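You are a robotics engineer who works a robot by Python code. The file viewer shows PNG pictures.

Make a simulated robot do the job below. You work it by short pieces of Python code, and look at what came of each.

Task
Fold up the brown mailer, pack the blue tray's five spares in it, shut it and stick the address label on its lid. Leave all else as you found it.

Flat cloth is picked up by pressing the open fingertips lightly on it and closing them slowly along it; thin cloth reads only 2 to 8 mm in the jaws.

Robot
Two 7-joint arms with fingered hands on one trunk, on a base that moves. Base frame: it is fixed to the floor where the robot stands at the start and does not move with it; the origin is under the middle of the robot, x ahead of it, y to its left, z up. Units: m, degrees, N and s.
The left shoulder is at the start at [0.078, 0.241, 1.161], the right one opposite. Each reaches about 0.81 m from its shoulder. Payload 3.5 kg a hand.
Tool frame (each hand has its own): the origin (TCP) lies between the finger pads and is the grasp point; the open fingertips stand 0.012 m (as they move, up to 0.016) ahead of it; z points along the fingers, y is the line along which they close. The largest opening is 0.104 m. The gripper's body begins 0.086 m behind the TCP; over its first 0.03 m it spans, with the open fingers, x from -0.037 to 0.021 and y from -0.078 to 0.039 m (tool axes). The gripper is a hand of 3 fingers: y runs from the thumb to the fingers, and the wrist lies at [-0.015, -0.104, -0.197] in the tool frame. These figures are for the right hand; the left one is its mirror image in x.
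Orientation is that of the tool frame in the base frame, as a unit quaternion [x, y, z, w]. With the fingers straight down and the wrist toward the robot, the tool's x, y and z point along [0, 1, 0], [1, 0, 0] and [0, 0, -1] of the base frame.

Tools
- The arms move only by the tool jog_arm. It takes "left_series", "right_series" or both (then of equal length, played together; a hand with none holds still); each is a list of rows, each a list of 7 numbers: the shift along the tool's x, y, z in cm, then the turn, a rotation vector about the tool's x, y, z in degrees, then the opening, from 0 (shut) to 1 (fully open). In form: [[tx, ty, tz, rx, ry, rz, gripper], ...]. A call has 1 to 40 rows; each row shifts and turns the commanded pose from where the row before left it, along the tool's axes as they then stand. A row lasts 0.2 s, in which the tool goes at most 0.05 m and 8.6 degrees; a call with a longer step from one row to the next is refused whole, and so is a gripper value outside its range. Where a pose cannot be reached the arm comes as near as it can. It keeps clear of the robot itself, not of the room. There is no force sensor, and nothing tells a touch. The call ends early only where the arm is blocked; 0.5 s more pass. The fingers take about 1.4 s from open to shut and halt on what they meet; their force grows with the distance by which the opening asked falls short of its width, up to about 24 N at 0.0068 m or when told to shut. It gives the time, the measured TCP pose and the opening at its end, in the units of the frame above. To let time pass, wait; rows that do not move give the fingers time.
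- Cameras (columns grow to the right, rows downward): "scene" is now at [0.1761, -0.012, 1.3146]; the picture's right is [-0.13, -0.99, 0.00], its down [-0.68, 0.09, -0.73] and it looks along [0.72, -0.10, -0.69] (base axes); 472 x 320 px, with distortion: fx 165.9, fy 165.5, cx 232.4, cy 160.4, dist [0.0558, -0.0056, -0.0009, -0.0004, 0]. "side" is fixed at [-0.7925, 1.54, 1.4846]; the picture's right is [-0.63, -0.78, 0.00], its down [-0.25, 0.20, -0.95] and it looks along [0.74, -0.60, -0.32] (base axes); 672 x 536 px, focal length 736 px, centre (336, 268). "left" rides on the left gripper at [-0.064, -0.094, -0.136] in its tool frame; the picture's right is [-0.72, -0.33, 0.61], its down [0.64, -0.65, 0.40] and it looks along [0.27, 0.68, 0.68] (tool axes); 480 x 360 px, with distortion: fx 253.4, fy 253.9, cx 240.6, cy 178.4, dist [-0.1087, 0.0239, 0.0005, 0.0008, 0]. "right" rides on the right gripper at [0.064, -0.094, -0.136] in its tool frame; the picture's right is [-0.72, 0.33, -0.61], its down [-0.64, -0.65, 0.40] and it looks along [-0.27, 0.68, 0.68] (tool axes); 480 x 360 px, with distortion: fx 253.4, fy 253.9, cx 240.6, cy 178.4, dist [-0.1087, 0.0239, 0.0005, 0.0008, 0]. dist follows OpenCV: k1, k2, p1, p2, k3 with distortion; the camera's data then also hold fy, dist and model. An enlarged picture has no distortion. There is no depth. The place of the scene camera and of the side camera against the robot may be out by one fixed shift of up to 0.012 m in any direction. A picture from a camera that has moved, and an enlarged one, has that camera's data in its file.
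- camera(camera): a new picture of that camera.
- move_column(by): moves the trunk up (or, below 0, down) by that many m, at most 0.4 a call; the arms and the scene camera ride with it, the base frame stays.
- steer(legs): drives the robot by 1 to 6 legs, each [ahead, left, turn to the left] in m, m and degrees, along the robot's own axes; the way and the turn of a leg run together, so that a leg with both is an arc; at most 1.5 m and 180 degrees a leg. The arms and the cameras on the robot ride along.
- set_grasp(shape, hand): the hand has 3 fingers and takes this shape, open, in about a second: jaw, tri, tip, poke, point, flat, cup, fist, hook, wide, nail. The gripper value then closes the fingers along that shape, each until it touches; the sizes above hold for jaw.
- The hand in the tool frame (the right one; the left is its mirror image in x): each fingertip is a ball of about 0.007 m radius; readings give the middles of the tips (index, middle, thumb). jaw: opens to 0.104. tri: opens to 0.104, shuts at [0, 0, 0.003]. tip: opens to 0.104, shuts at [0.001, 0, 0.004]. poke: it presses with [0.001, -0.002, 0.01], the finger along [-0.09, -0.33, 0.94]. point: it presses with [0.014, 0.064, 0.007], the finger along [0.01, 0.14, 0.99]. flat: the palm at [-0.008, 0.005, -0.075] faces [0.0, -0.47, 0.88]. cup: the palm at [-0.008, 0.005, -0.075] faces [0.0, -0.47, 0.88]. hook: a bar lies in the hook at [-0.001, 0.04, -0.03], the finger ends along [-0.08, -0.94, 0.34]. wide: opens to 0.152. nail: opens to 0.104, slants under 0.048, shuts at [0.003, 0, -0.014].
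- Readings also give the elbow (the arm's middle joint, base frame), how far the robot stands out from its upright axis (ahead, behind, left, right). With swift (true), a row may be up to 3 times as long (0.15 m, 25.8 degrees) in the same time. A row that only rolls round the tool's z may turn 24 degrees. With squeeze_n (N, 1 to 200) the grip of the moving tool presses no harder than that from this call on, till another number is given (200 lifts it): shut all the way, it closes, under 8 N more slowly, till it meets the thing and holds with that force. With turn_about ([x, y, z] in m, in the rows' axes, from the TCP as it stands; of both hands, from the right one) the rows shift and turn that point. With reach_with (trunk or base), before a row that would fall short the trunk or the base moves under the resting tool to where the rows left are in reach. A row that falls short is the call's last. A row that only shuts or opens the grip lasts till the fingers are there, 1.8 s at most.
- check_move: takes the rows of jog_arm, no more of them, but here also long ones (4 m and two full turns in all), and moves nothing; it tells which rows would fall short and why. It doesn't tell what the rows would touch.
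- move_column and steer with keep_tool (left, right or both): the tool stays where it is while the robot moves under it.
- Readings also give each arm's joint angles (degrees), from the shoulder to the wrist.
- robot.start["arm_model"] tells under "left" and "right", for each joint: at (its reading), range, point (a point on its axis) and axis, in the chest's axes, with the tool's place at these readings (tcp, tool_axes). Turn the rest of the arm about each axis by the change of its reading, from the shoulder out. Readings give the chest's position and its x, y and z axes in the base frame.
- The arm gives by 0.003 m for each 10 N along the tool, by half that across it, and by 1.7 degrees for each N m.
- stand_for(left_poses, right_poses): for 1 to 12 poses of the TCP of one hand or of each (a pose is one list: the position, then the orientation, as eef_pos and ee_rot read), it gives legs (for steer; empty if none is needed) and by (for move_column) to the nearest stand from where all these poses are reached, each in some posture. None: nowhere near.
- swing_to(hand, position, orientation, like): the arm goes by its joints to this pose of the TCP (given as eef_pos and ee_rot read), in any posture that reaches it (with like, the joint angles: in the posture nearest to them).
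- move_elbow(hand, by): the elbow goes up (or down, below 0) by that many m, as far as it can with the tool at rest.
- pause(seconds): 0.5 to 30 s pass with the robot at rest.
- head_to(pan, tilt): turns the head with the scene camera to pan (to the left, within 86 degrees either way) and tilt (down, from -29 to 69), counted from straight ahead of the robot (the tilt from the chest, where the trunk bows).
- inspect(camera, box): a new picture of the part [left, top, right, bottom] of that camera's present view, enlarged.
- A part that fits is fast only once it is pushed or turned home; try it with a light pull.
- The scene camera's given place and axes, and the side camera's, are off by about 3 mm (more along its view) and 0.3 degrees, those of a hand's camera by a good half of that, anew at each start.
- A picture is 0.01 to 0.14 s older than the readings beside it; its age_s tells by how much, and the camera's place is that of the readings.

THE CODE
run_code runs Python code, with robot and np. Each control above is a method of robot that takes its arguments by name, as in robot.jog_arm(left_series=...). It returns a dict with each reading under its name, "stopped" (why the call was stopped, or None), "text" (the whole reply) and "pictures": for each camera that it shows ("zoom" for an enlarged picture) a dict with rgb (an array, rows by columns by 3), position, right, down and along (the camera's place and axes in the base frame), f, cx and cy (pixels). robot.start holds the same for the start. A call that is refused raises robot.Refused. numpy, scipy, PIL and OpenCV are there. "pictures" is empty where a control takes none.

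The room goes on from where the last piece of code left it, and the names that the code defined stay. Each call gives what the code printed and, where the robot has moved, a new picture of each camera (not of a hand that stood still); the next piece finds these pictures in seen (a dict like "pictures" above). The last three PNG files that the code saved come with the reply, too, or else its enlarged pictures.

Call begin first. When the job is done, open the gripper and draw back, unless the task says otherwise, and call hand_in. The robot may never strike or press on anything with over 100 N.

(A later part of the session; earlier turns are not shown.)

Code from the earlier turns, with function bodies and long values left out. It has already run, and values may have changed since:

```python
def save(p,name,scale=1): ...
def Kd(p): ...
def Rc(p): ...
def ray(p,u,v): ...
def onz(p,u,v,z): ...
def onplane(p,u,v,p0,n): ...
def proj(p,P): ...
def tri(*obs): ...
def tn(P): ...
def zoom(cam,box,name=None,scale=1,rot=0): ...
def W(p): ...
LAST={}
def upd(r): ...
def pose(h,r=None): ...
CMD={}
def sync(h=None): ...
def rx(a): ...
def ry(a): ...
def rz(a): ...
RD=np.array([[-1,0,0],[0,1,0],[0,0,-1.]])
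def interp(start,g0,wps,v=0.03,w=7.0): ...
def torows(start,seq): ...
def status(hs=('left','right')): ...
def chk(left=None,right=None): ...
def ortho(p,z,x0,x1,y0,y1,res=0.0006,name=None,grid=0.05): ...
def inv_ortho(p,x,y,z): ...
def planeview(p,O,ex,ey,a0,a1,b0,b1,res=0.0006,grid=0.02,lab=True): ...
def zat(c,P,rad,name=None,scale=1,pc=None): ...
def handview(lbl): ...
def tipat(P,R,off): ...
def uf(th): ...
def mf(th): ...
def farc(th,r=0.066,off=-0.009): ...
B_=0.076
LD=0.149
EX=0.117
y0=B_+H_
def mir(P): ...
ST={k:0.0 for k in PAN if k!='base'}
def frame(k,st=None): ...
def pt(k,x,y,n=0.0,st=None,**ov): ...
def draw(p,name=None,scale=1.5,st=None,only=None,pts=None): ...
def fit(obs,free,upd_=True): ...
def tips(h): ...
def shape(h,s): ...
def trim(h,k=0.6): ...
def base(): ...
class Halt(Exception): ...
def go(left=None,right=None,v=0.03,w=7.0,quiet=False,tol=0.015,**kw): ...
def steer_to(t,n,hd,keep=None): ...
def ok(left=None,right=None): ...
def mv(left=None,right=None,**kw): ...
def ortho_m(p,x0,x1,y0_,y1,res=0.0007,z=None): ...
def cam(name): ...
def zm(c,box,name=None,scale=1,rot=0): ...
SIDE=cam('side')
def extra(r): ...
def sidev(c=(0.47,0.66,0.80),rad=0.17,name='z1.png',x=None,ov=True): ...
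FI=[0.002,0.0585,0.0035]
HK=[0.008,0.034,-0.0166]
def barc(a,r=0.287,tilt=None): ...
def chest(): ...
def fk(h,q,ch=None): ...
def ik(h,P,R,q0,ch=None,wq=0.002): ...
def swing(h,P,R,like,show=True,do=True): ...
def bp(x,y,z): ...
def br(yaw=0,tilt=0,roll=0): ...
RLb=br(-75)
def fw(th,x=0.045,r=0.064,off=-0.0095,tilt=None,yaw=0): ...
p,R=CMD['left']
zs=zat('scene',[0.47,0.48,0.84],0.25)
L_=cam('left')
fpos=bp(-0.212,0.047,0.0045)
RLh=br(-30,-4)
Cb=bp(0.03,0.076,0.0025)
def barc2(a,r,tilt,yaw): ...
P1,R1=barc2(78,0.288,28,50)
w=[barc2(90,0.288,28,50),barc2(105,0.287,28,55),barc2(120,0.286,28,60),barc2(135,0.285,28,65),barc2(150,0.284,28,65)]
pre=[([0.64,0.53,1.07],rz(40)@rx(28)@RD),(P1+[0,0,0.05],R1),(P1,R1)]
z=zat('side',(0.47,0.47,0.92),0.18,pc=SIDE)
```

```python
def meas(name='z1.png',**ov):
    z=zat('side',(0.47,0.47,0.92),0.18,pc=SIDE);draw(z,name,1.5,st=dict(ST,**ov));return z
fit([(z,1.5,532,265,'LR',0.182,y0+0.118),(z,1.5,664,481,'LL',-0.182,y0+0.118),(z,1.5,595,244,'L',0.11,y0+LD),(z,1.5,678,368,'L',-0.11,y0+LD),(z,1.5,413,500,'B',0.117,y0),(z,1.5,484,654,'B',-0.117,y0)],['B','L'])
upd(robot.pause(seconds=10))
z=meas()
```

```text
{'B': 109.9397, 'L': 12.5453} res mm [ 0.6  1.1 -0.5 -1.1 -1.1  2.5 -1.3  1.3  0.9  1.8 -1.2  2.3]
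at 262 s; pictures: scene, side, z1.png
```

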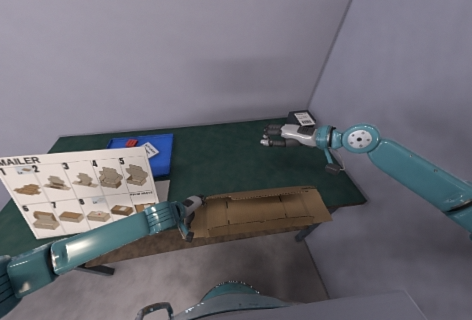

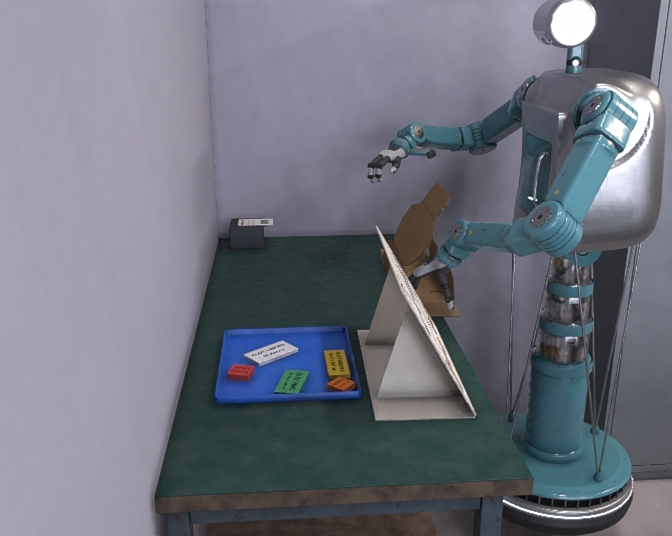

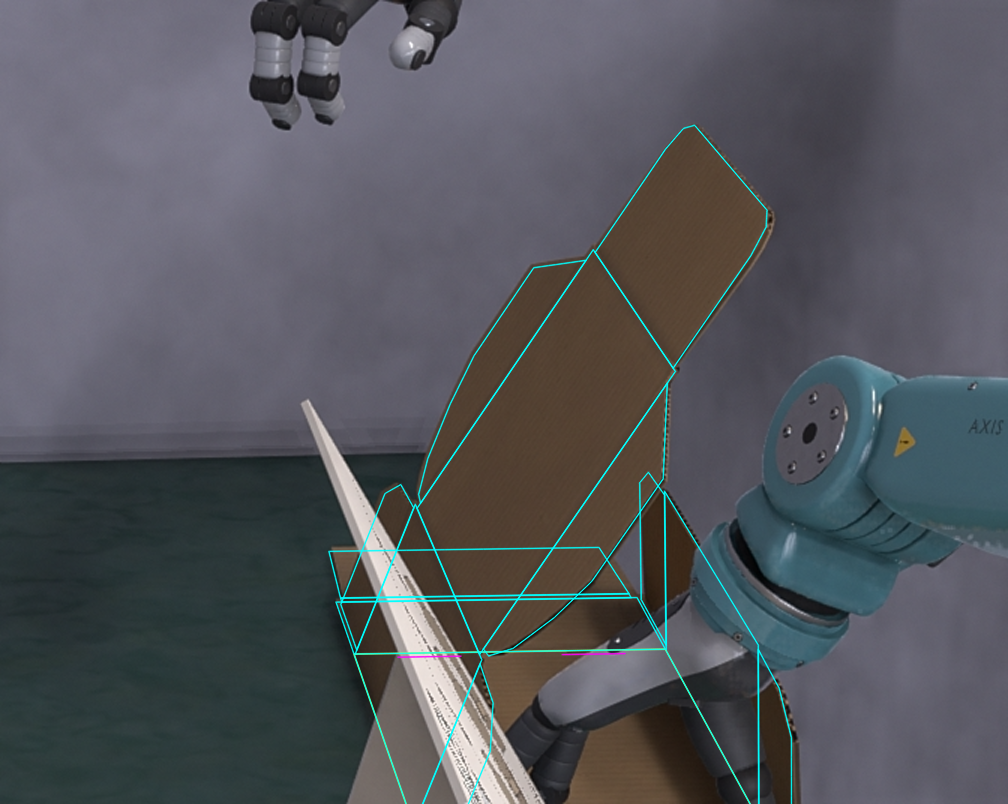

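```python
mv(right=[barc2(86,0.325,28,50),barc2(105,0.33,28,55),barc2(120,0.33,28,62),barc2(133,0.325,28,70),barc2(134,0.283,28,75)],v=0.02,quiet=True)
mv(right=[barc2(a,0.283,28,75) for a in (125,115,105,95,88)],v=0.012,w=5)
z=meas('z1.png',B=85,L=0)
mv(right=[barc2(a,0.283,28,75) for a in (100,110,122)],v=0.01,w=5)
z2=meas('z2.png',B=95,L=5)
```

```text
right pos [0.5296 0.5332 1.0164] err mm [ 1.3 -0.5  2.2] rot err [0.2 0.1 0.1] w 0.0397 elbow [0.763 0.227 1.086] q [34.3, 43.0, -20.3, 89.8, 105.2, -70.6, -62.7]
right pos [0.5304 0.3727 0.9724] err mm [ 2.1 -1.1  1. ] rot err [ 0.4  0.1 -0. ] w 0.0397 elbow [0.819 0.075 1.102] q [-10.6, 57.0, -1.2, 121.2, 110.6, -53.9, -67.8]
at 279 s; pictures: scene, right, side, z1.png, z2.png
```

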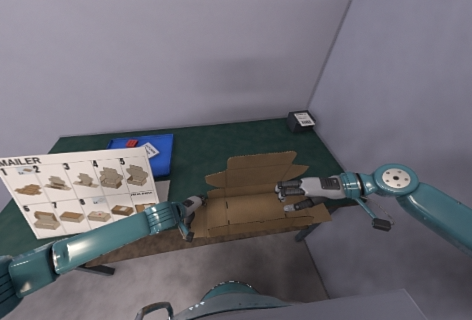

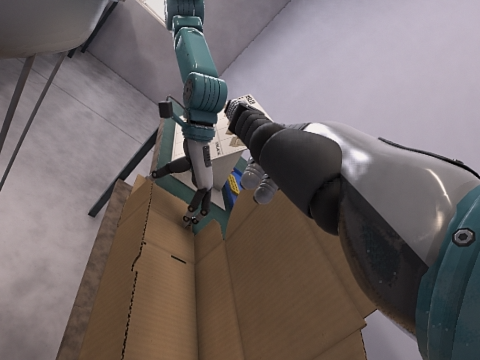

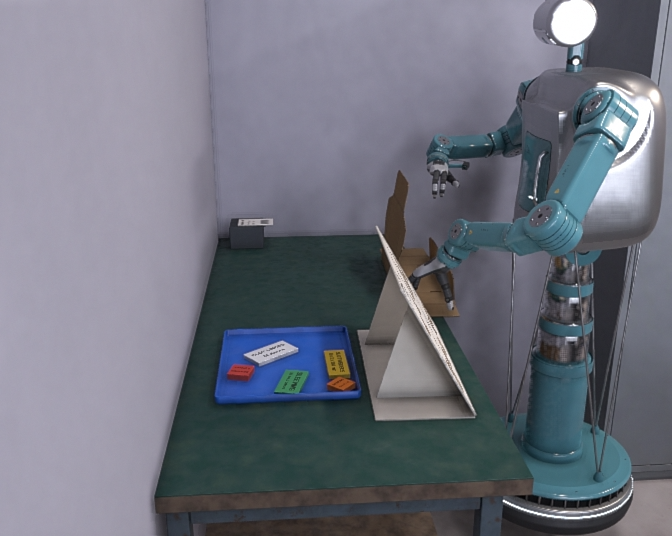

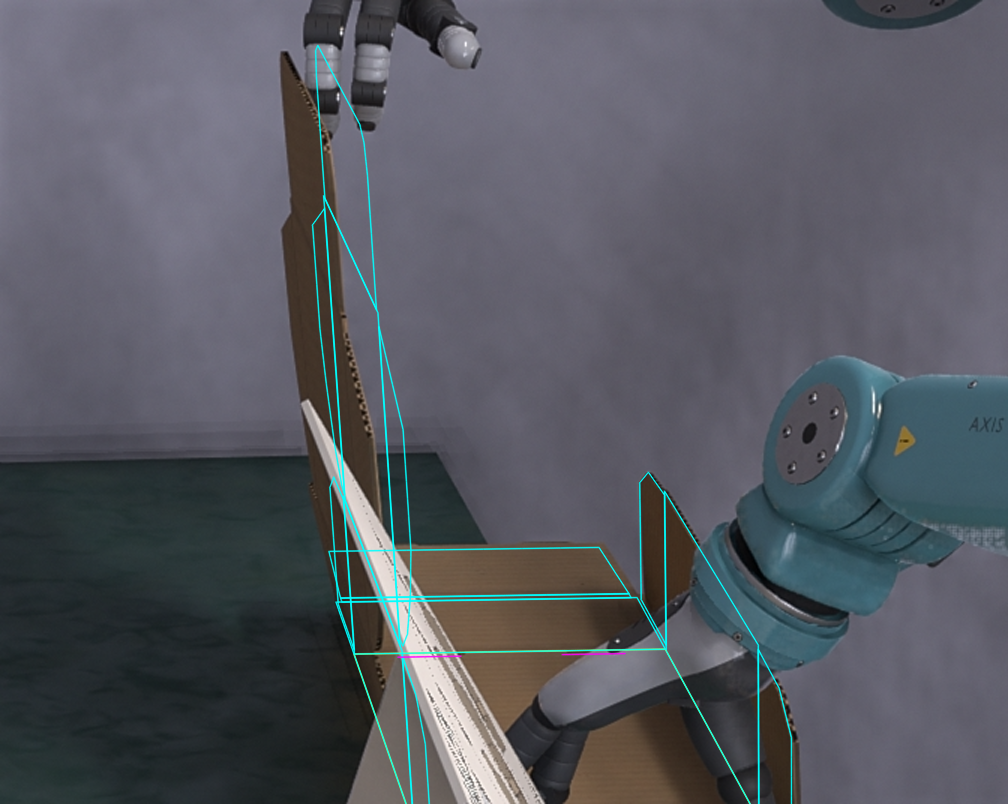

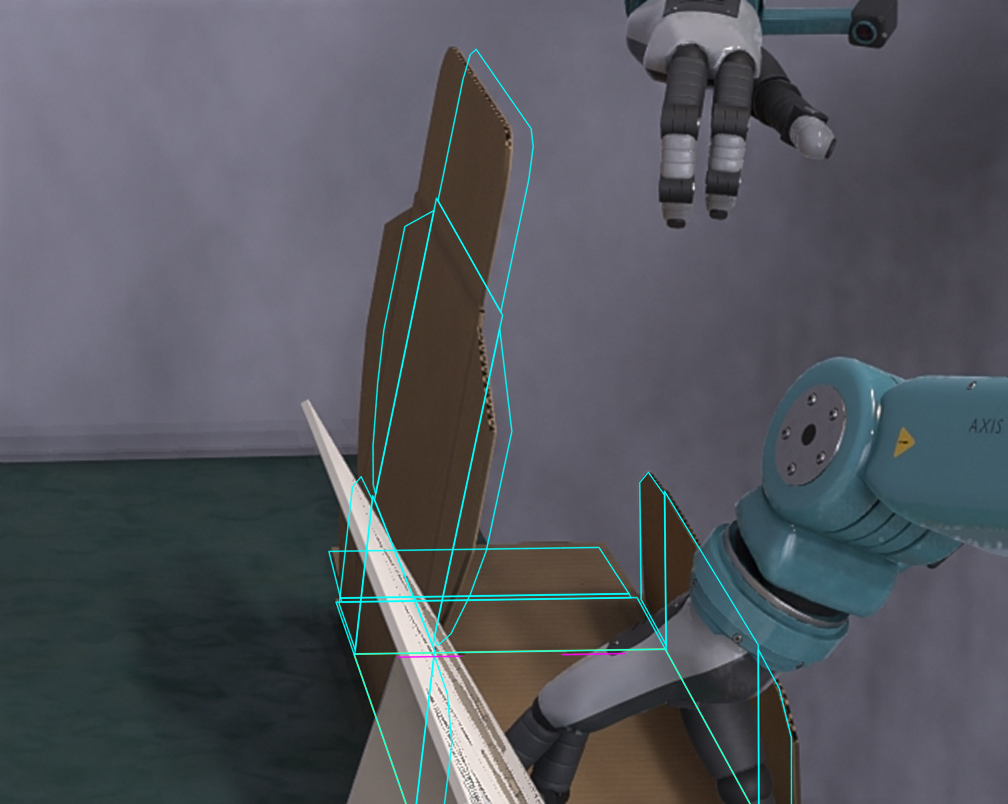

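```python
ST.update(B=89.5,L=9.5,F=93)
def msph(h,S): return [(np.array([-x if h=='left' else x,y,z]),r) for x,y,z,r in S]
FING=[(0.006,0.058,0.003,0.0075),(-0.011,0.059,0.004,0.0075),(0.006,0.053,-0.016,0.009),(-0.011,0.063,-0.013,0.009),(-0.011,0.062,-0.04,0.0095)]
def push(h,k,x,y,R,S=FING,ref=2,gap=0.0,side=1,**ov):
    st=dict(ST,**ov);Rk,o=frame(k,st);n=Rk[:,2]*side;P=o+Rk@np.array([x,y,0])
    sp=msph(h,S);m=np.mean([s for s,r in sp[:ref]],0)
    lead=max(n@R@(s-m)+r for s,r in sp)
    return (P-R@m-n*(lead+0.0015+gap),R)
def ear(h,k,a,R,r=0.052,hz=0.028,gap=0.0):
    sx=1 if k[1]=='R' else -1; sy=-1 if k[0]=='F' else 1
    return push(h,k,sx*(EX+r),sy*(B_+hz),R,gap=gap,**{k:a})
mv(right=[([0.66,0.40,0.95],rz(50)@rx(15)@RD)],quiet=True);trim('right');shape('right','jaw')
p,R=CMD['left']
mv(left=[(p+[0,0,0.02],R,None,0.007),(bp(-0.22,-0.002,0.07),br(-55)),(bp(-0.08,0.008,0.05),br(-75)),(bp(-0.08,0.008,0.025),br(-75))],quiet=True);trim('left',0.9)
go(left=[(bp(-0.08,0.008,0.0095),br(-75))],v=0.004)
RR=br(60,5)
P0,_=ear('right','FR',0,RR,gap=0.012)
wFR=[ear('right','FR',a,RR) for a in range(0,131,10)]
ok(right=[(P0+[0,0,0.09],RR),(P0,RR)]+wFR)
mv(right=[(P0+[0,0,0.09],RR),(P0,RR)],v=0.02);trim('right')
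R_=cam('right');draw(R_,'z1.png',2,pts=tips('right'));draw(cam('left'),'z2.png',2);
```

```text
left pos [0.3945 0.4584 0.773 ] err mm [1.2 2.1 4. ] rot err [ 0.6 -1.1  0. ] w 0.0952 elbow [0.062 0.334 1.089] q [57.8, 9.7, -96.6, 70.4, 66.0, -30.0, -12.7]
right pos [0.6878 0.3046 0.7887] err mm [-0.5 -0.5 -0.7] rot err [-0.1  0.1  0.1] w 0.0978 elbow [0.802 0.01  1.104] q [-31.9, 51.8, 6.7, 101.8, 95.8, -48.1, -79.5]
at 292 s; pictures: scene, right, left, side, z1.png, z2.png
```

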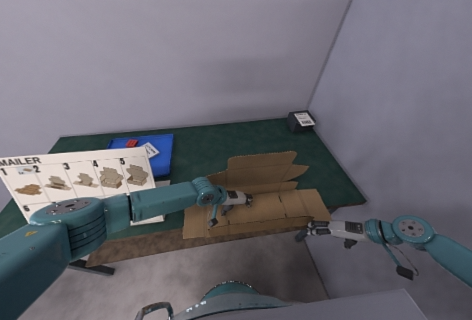

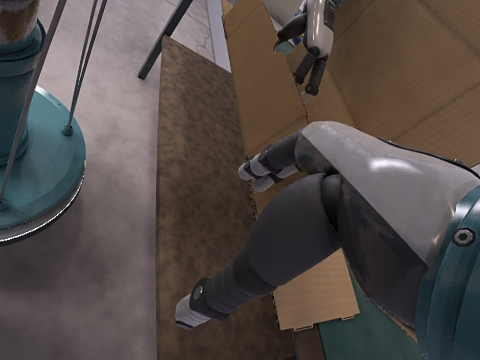

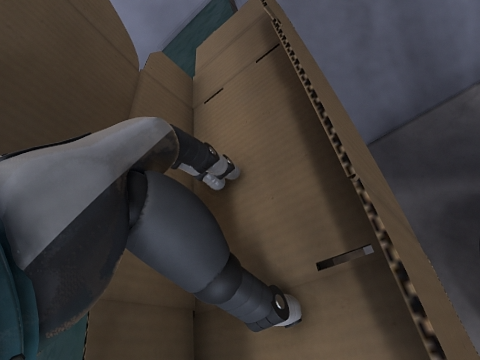

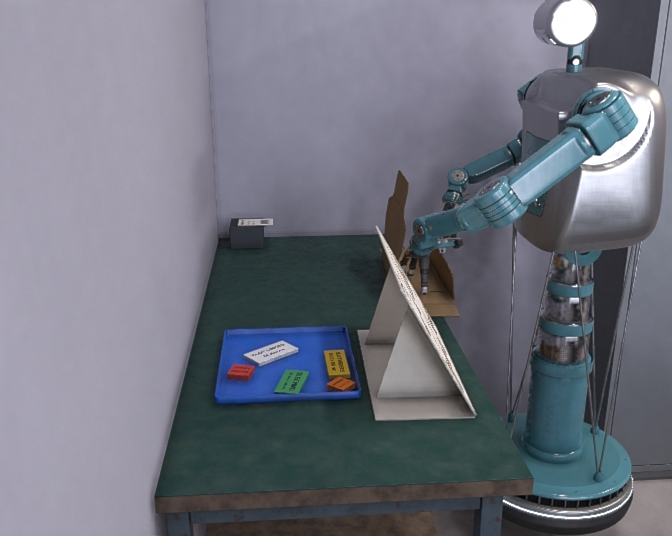

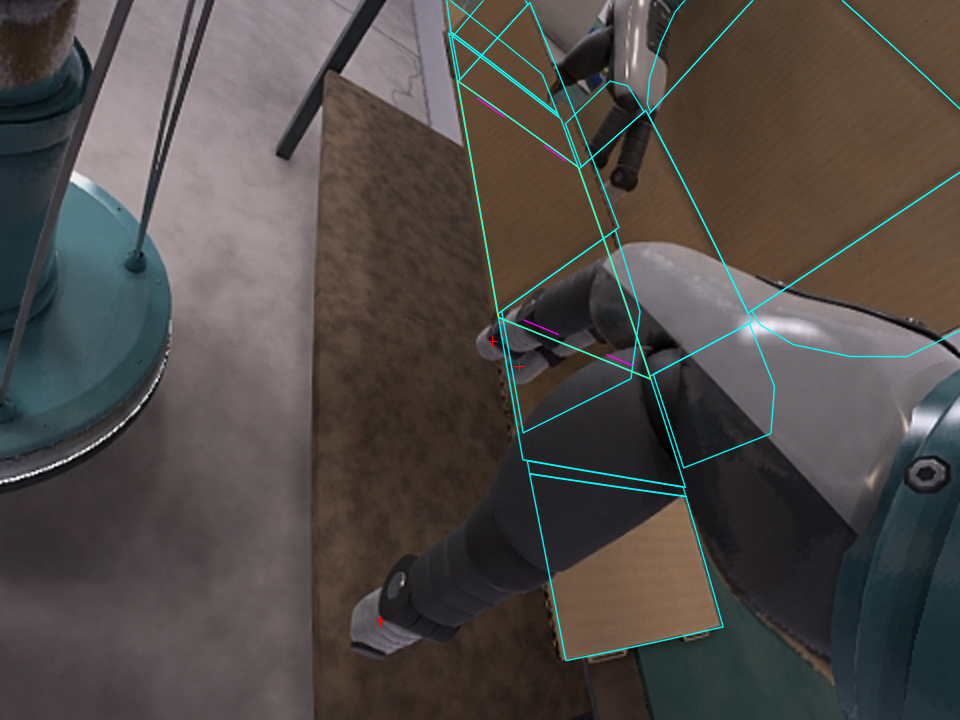

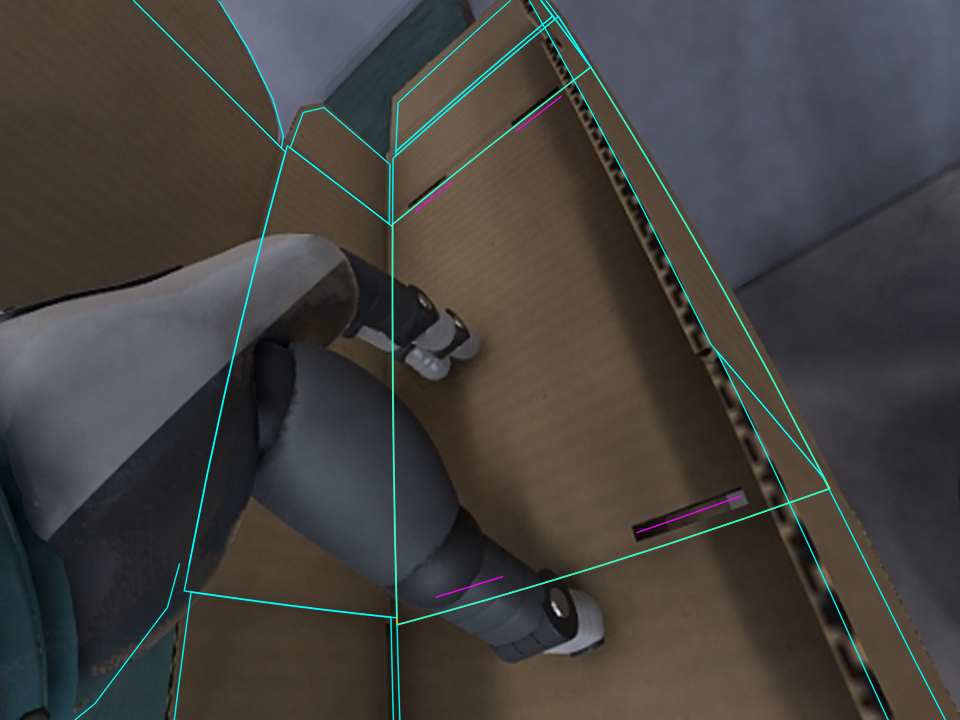

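```python
mv(right=wFR[:7],v=0.008)
L1=cam('left')
mv(right=wFR[7:],v=0.008)
L2=cam('left');draw(L2,'z1.png',2,st=dict(ST,FR=130))
mv(right=[ear('right','FR',a,RR) for a in range(120,59,-10)],v=0.012)
L3=cam('left');draw(L3,'z2.png',2,st=dict(ST,FR=90));
```

```text
right pos [0.6799 0.3699 0.7897] err mm [ 4.7 -4.4  3.9] rot err [0.6 0.6 0.2] w 0.0963 elbow [0.794 0.064 1.08 ] q [-13.6, 50.8, -3.2, 94.1, 92.5, -52.2, -75.0]
right pos [0.6196 0.3877 0.7876] err mm [ 2.  -0.1  2.4] rot err [0.2 0.4 0.1] w 0.0982 elbow [0.782 0.075 1.058] q [-8.0, 47.3, -11.2, 99.5, 80.7, -49.7, -62.1]
right pos [0.6775 0.3753 0.7874] err mm [2.3 1.  1.6] rot err [-0.1  0.1 -0. ] w 0.0982 elbow [0.798 0.065 1.076] q [-12.5, 50.8, -4.5, 94.0, 91.3, -51.9, -73.5]
at 304 s; pictures: scene, right, side, z1.png, z2.png
```

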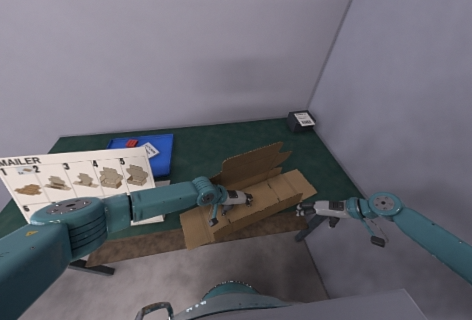

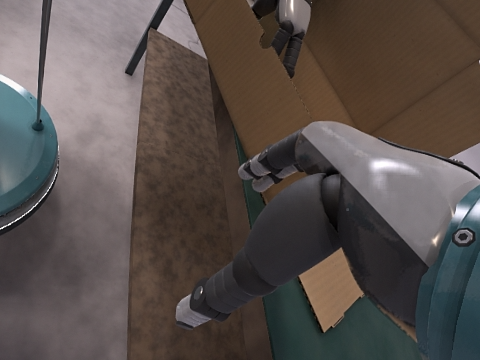

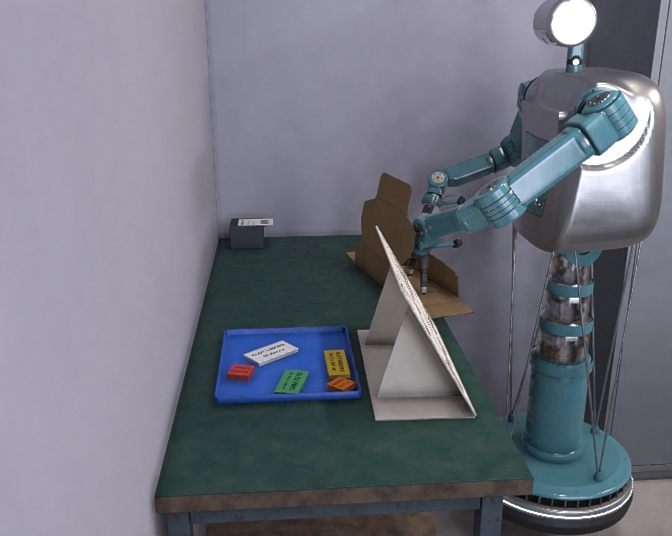

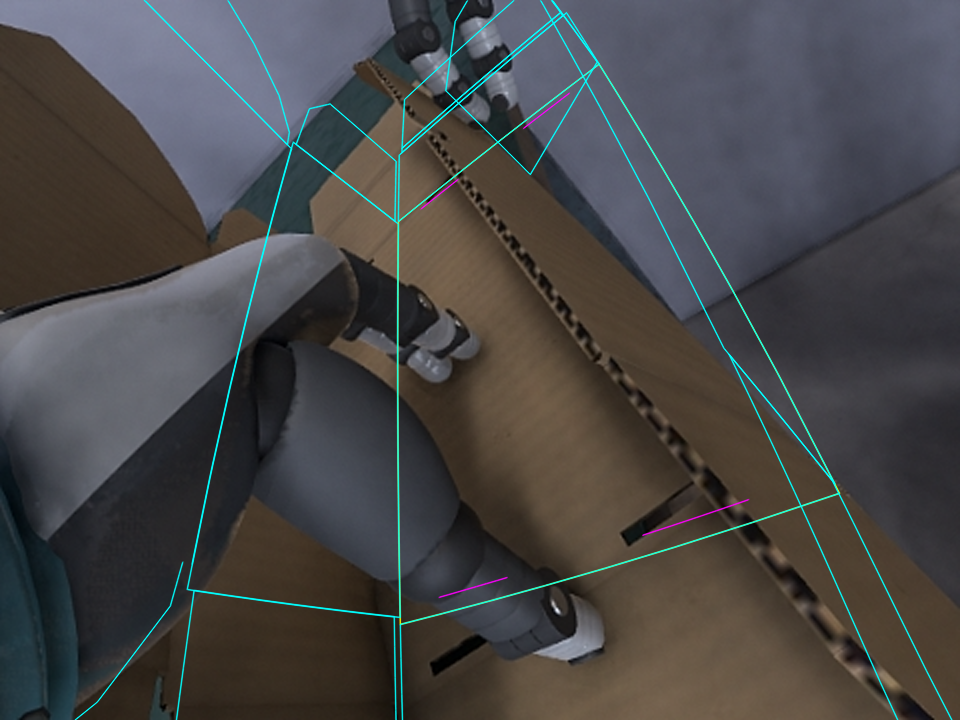

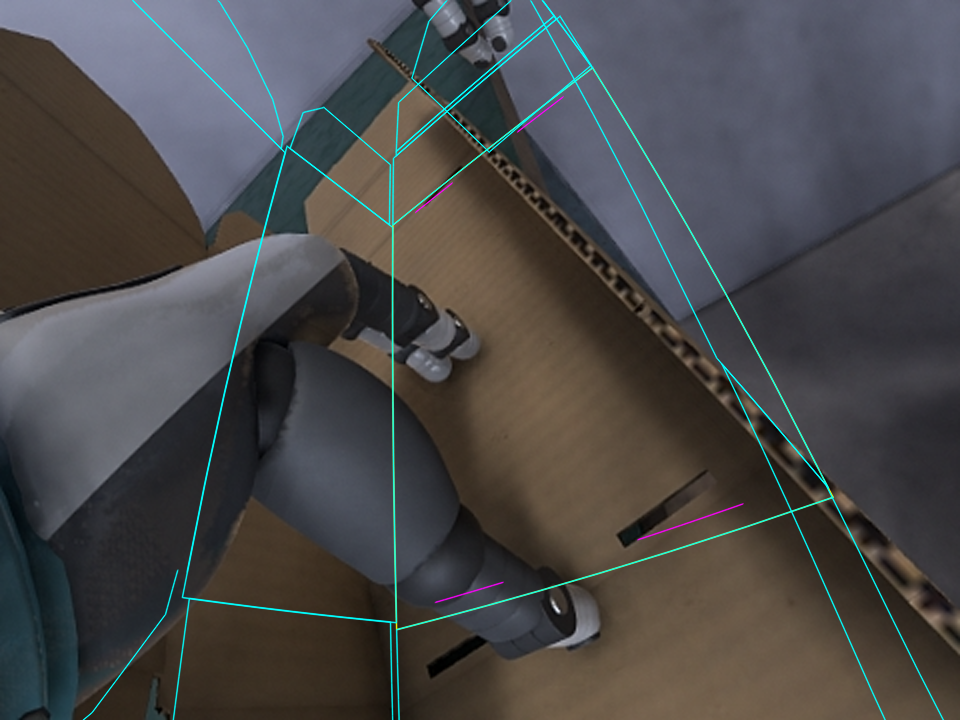

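```python
p,R=CMD['right'];mv(right=[(p+[0.01,-0.01,0.10],R)],quiet=True);trim('right',0.9)
L3=cam('left');zs=zat('scene',[0.47,0.48,0.84],0.25);R_=cam('right')
ST.update(yaw=13,x=0.469,y=0.479,FR=0)
draw(zs,'z1.png',2.2);draw(L3,'z2.png',2);draw(R_,'z3.png',2);
```

```text
at 308 s; pictures: scene, right, side, z1.png, z2.png, z3.png
```

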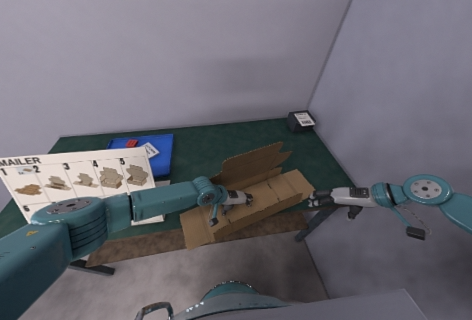

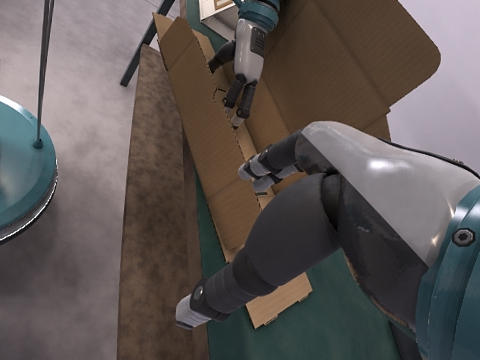

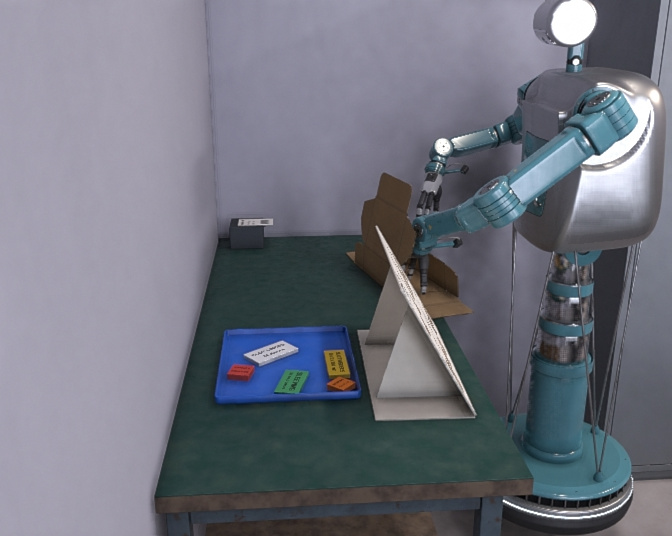

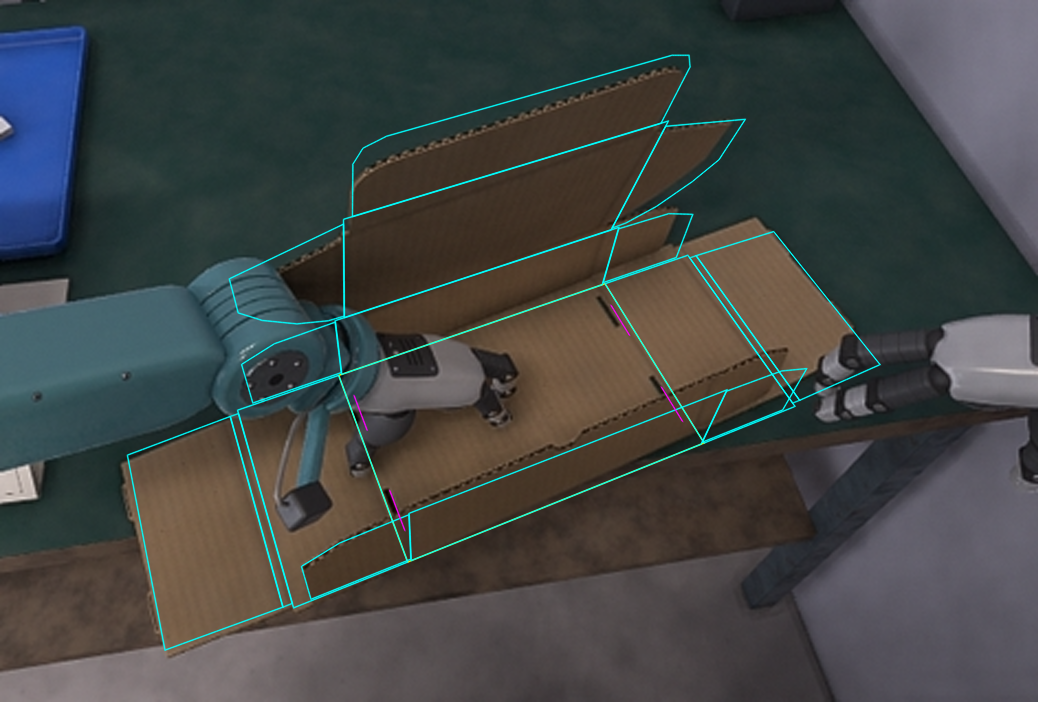

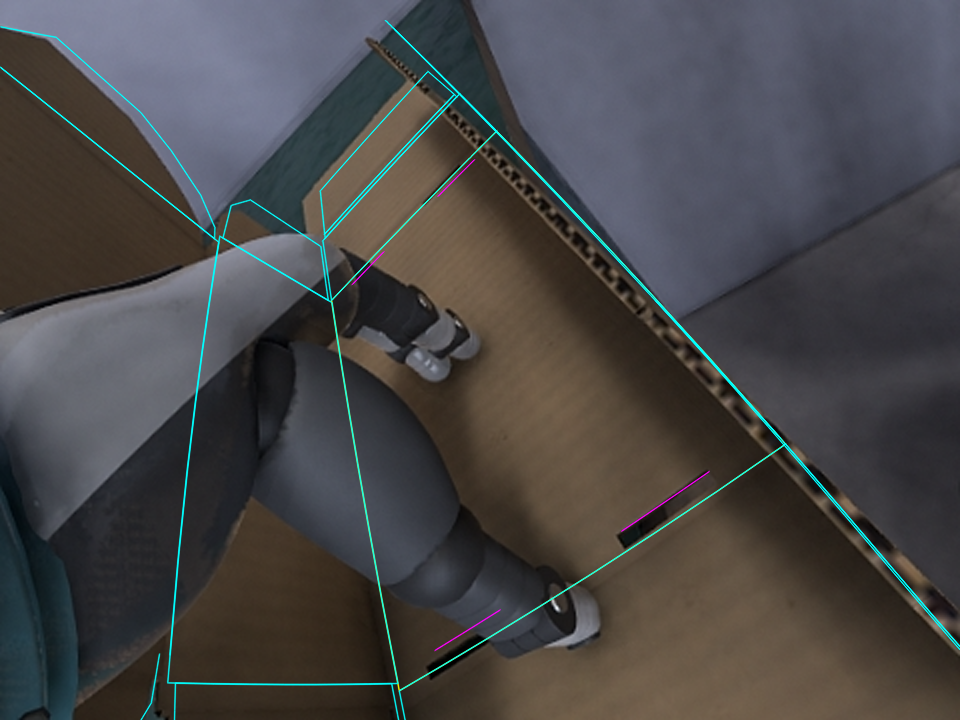

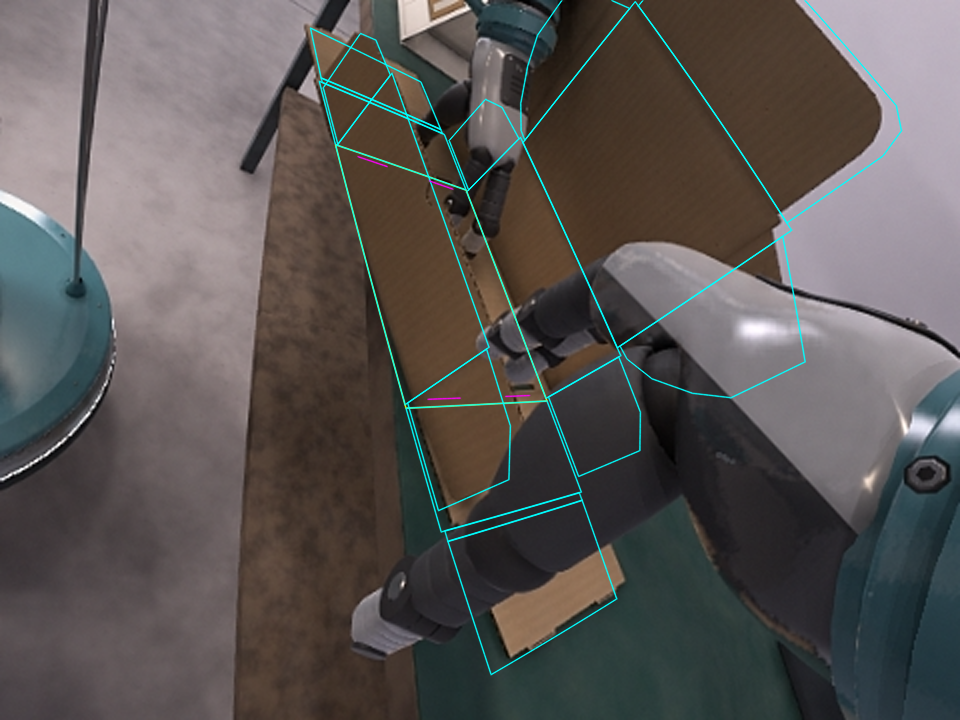

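```python
ST.update(yaw=14.3,x=0.4645,y=0.4815,F=97,B=93,L=10)
zoom('right',[190,200,290,280],'z1.png',2)
Rq=br(0,0);Pq=pt('F',0.085,-B_-0.062)
mv(right=[([0.66,0.36,0.89],br(30,0),0.45),(Pq+[0,0,0.05],Rq),(Pq,Rq)],v=0.02);trim('right')
draw(cam('right'),'z2.png',2,pts=tips('right'));
```

```text
right pos [0.5624 0.4353 0.823 ] err mm [-1.4 -0.8 -0. ] rot err [-0.2  0.3 -0.1] w 0.0469 elbow [0.722 0.085 1.012] q [-3.4, 32.8, -16.5, 117.0, 19.8, -61.2, 15.1]
at 314 s; pictures: scene, right, side, z1.png, z2.png
```

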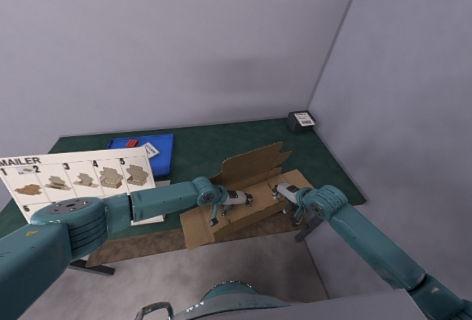

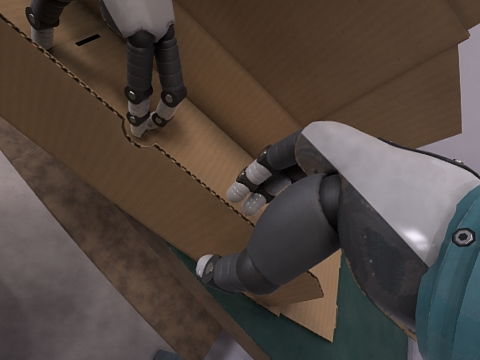

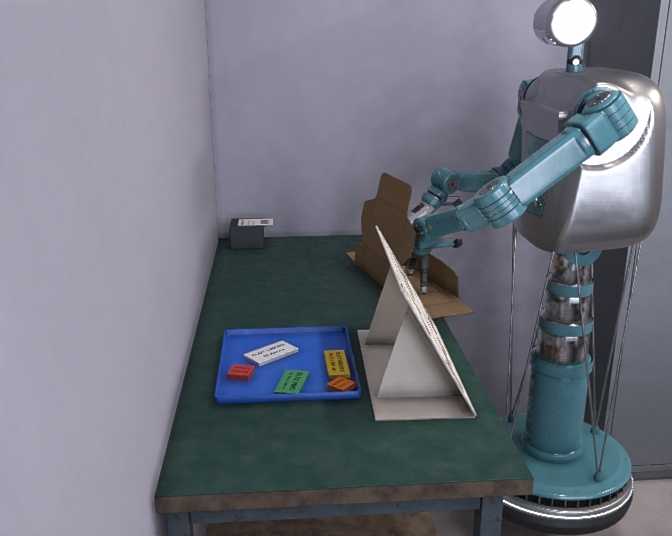

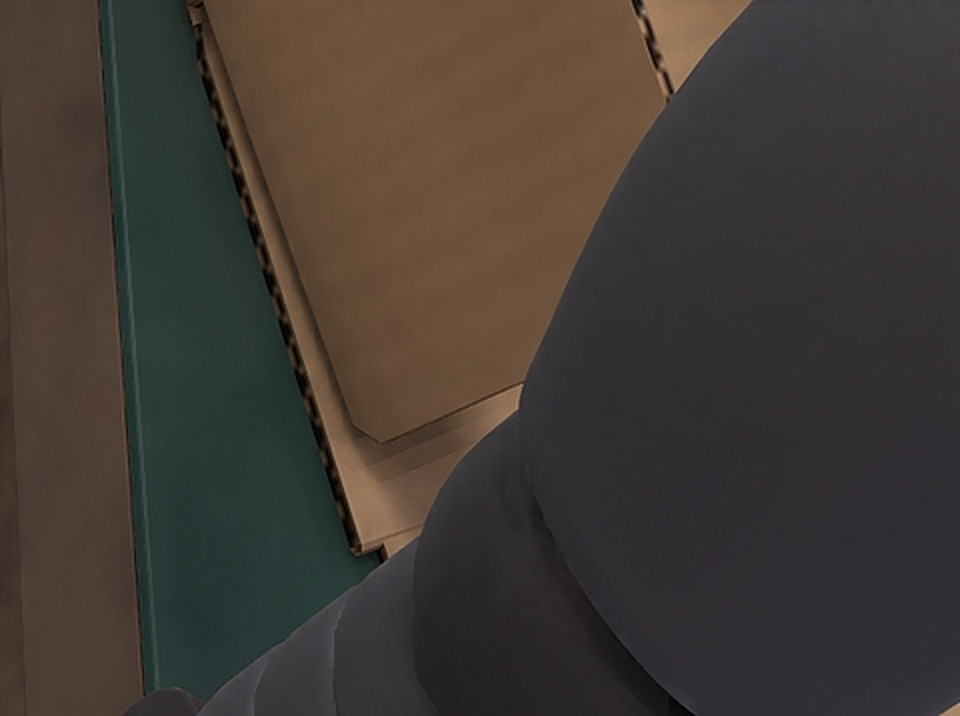

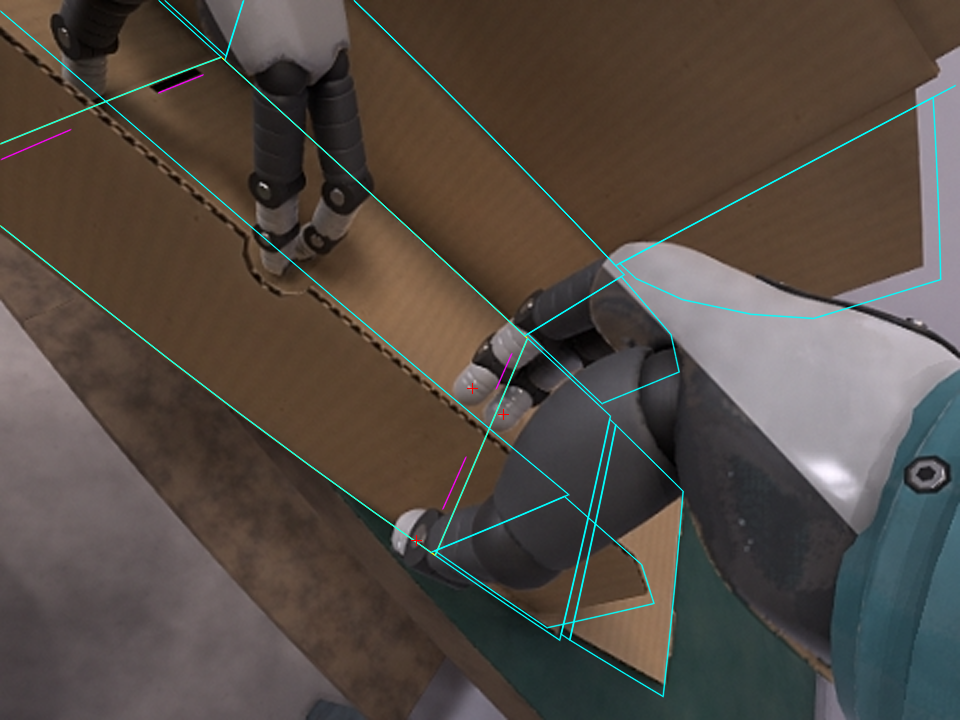

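```python
ST['F']=94
Pq=pt('F',0.085,-B_-0.062)
go(right=[(Pq,Rq,0.2),(None,None,0.0)],quiet=True)
piv=tips('left')[2];print(piv,LAST['left_fingertips'])
path=[]
for a in np.linspace(2,14.5,6):
    q=piv+rz(-a)@(Pq-piv);path.append((q+rz(ST['yaw']-a)@np.array([0,-0.012*min(1,a/6),0]),rz(-a)@Rq))
mv(right=path,v=0.006,w=2)
ST.update(yaw=0,x=0.474,y=0.449,F=83)
L3=cam('left');zs=zat('scene',[0.47,0.48,0.84],0.25)
draw(zs,'z1.png',2.2);draw(L3,'z2.png',2);
```

```text
[0.3423 0.4443 0.7709] [[-0.0062, 0.0568, 0.0026], [0.0115, 0.0599, 0.0027], [-0.0012, -0.0545, 0.0007]]
right pos [0.5538 0.3686 0.8231] err mm [-0.8  2.8 -0.2] rot err [0.5 0.2 0.3] w 0.0003 elbow [0.681 0.006 1.005] q [-19.4, 24.1, -13.4, 128.8, -0.8, -64.5, 27.8]
at 323 s; pictures: scene, right, left, side, z1.png, z2.png
```

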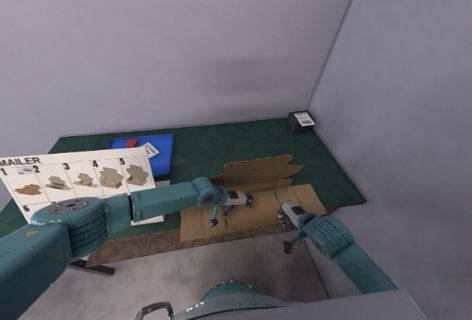

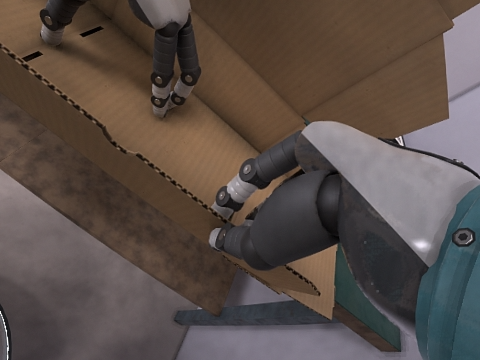

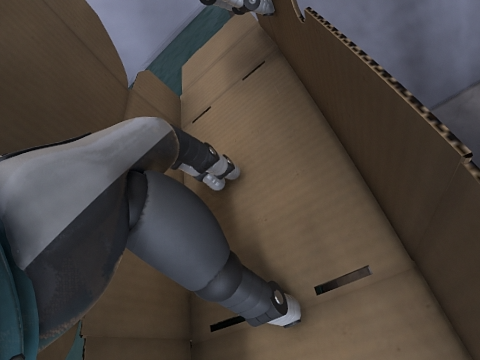

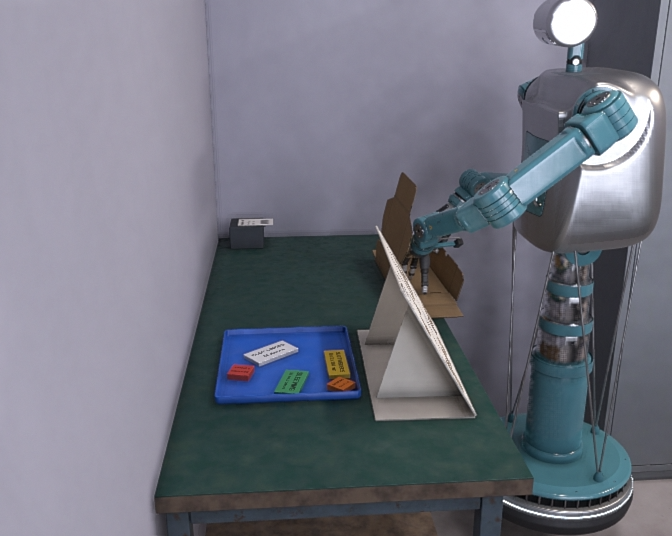

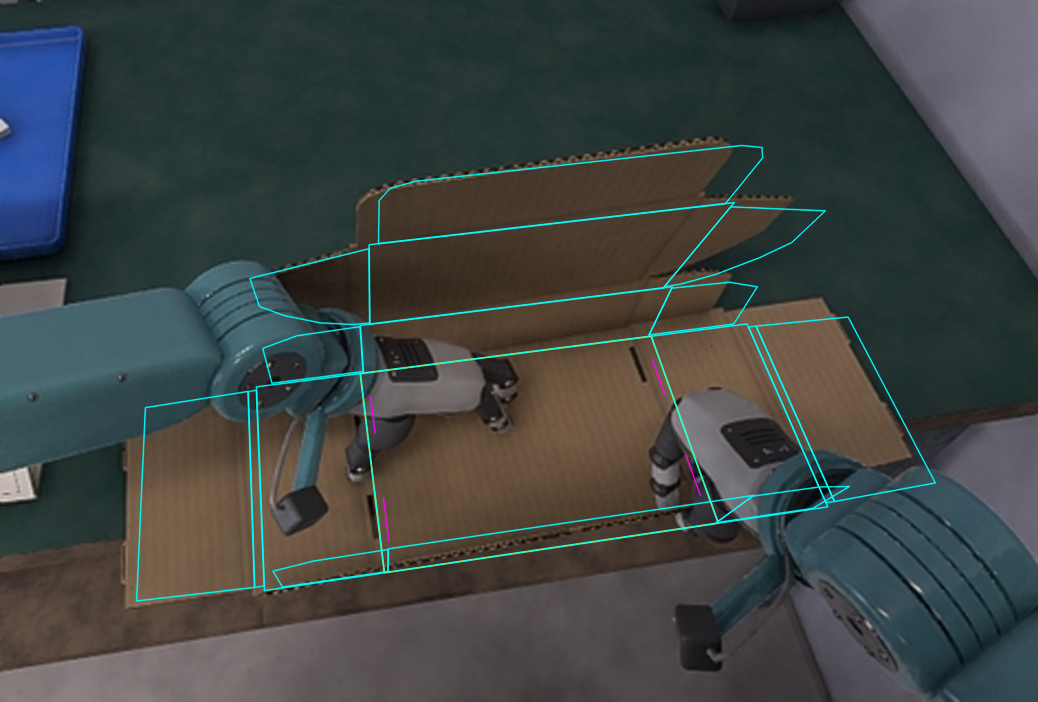

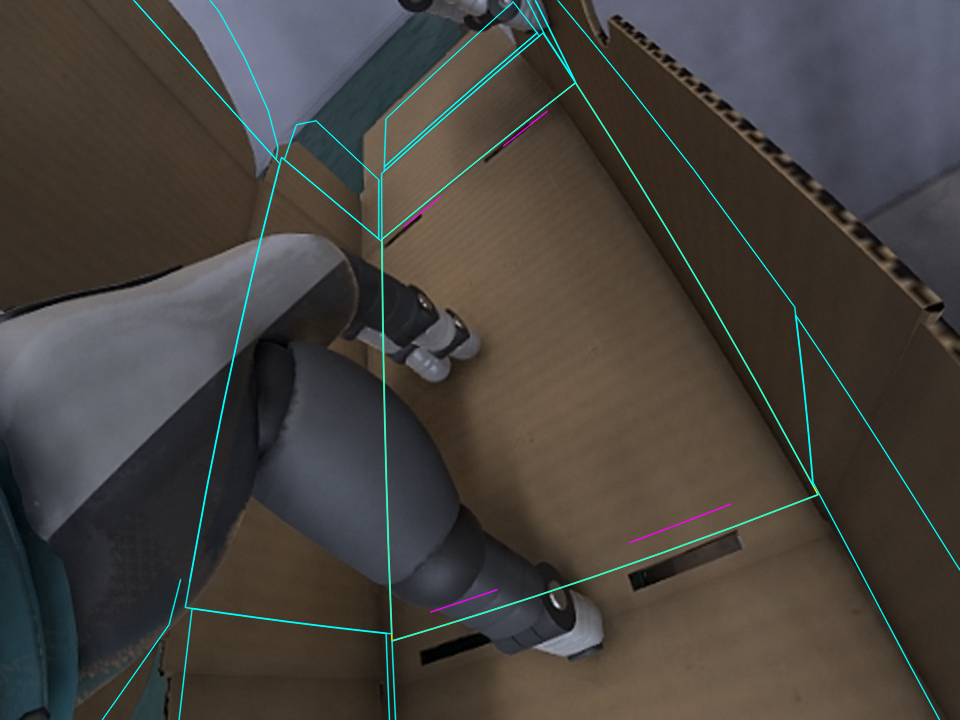

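```python
fit([(L3,2,633,582,'base',-0.1137,-0.0245),(L3,2,740,541,'base',-0.1137,-0.0555),(L3,2,421,657,'base',-0.1137,0.0555),(zs,2.2,632,348,'base',0.1137,0.0555),(zs,2.2,644,381,'base',0.1137,0.0245),(L3,2,934,312,'F',-0.117,-y0)],['x','y','yaw','F'])
go(right=[(None,None,0.25),(None,None,0.5)],quiet=True)
p,R=CMD['right'];mv(right=[(p+[0,0,0.06],R),([0.64,0.36,0.89],br(40,0),1.0)],quiet=True);trim('right')
p,R=CMD['left'];mv(left=[(p+[0,0,0.015],R,None,0.005),(bp(-0.055,0.008,0.028),br(-75,-2.5))],quiet=True);trim('left',0.7)
go(left=[(bp(-0.055,0.008,0.007),br(-75,-2.5))],v=0.004);print(tips('left'))
L3=cam('left');draw(L3,'z2.png',2,st=dict(ST,F=85))
z=meas('z1.png',F=85)
```

```text
{'x': 0.4623, 'y': 0.4565, 'yaw': 2.3043, 'F': 71.4576} res mm [-0.7 -0.  -1.5 -0.   2.  -0.9 -1.3 -0.1 -0.3  1.1 -0.  -0.1]
left pos [0.4102 0.4637 0.7744] err mm [3.1 1.4 7.9] rot err [ 0.9 -1.6  0.2] w 0.1006 elbow [0.082 0.335 1.088] q [57.6, 5.9, -95.4, 67.2, 60.7, -32.9, -5.3]
[array([0.4662, 0.4748, 0.7711]), array([0.4606, 0.4903, 0.7715]), array([0.3537, 0.4446, 0.773 ])]
at 333 s; pictures: scene, right, left, side, z2.png, z1.png
```

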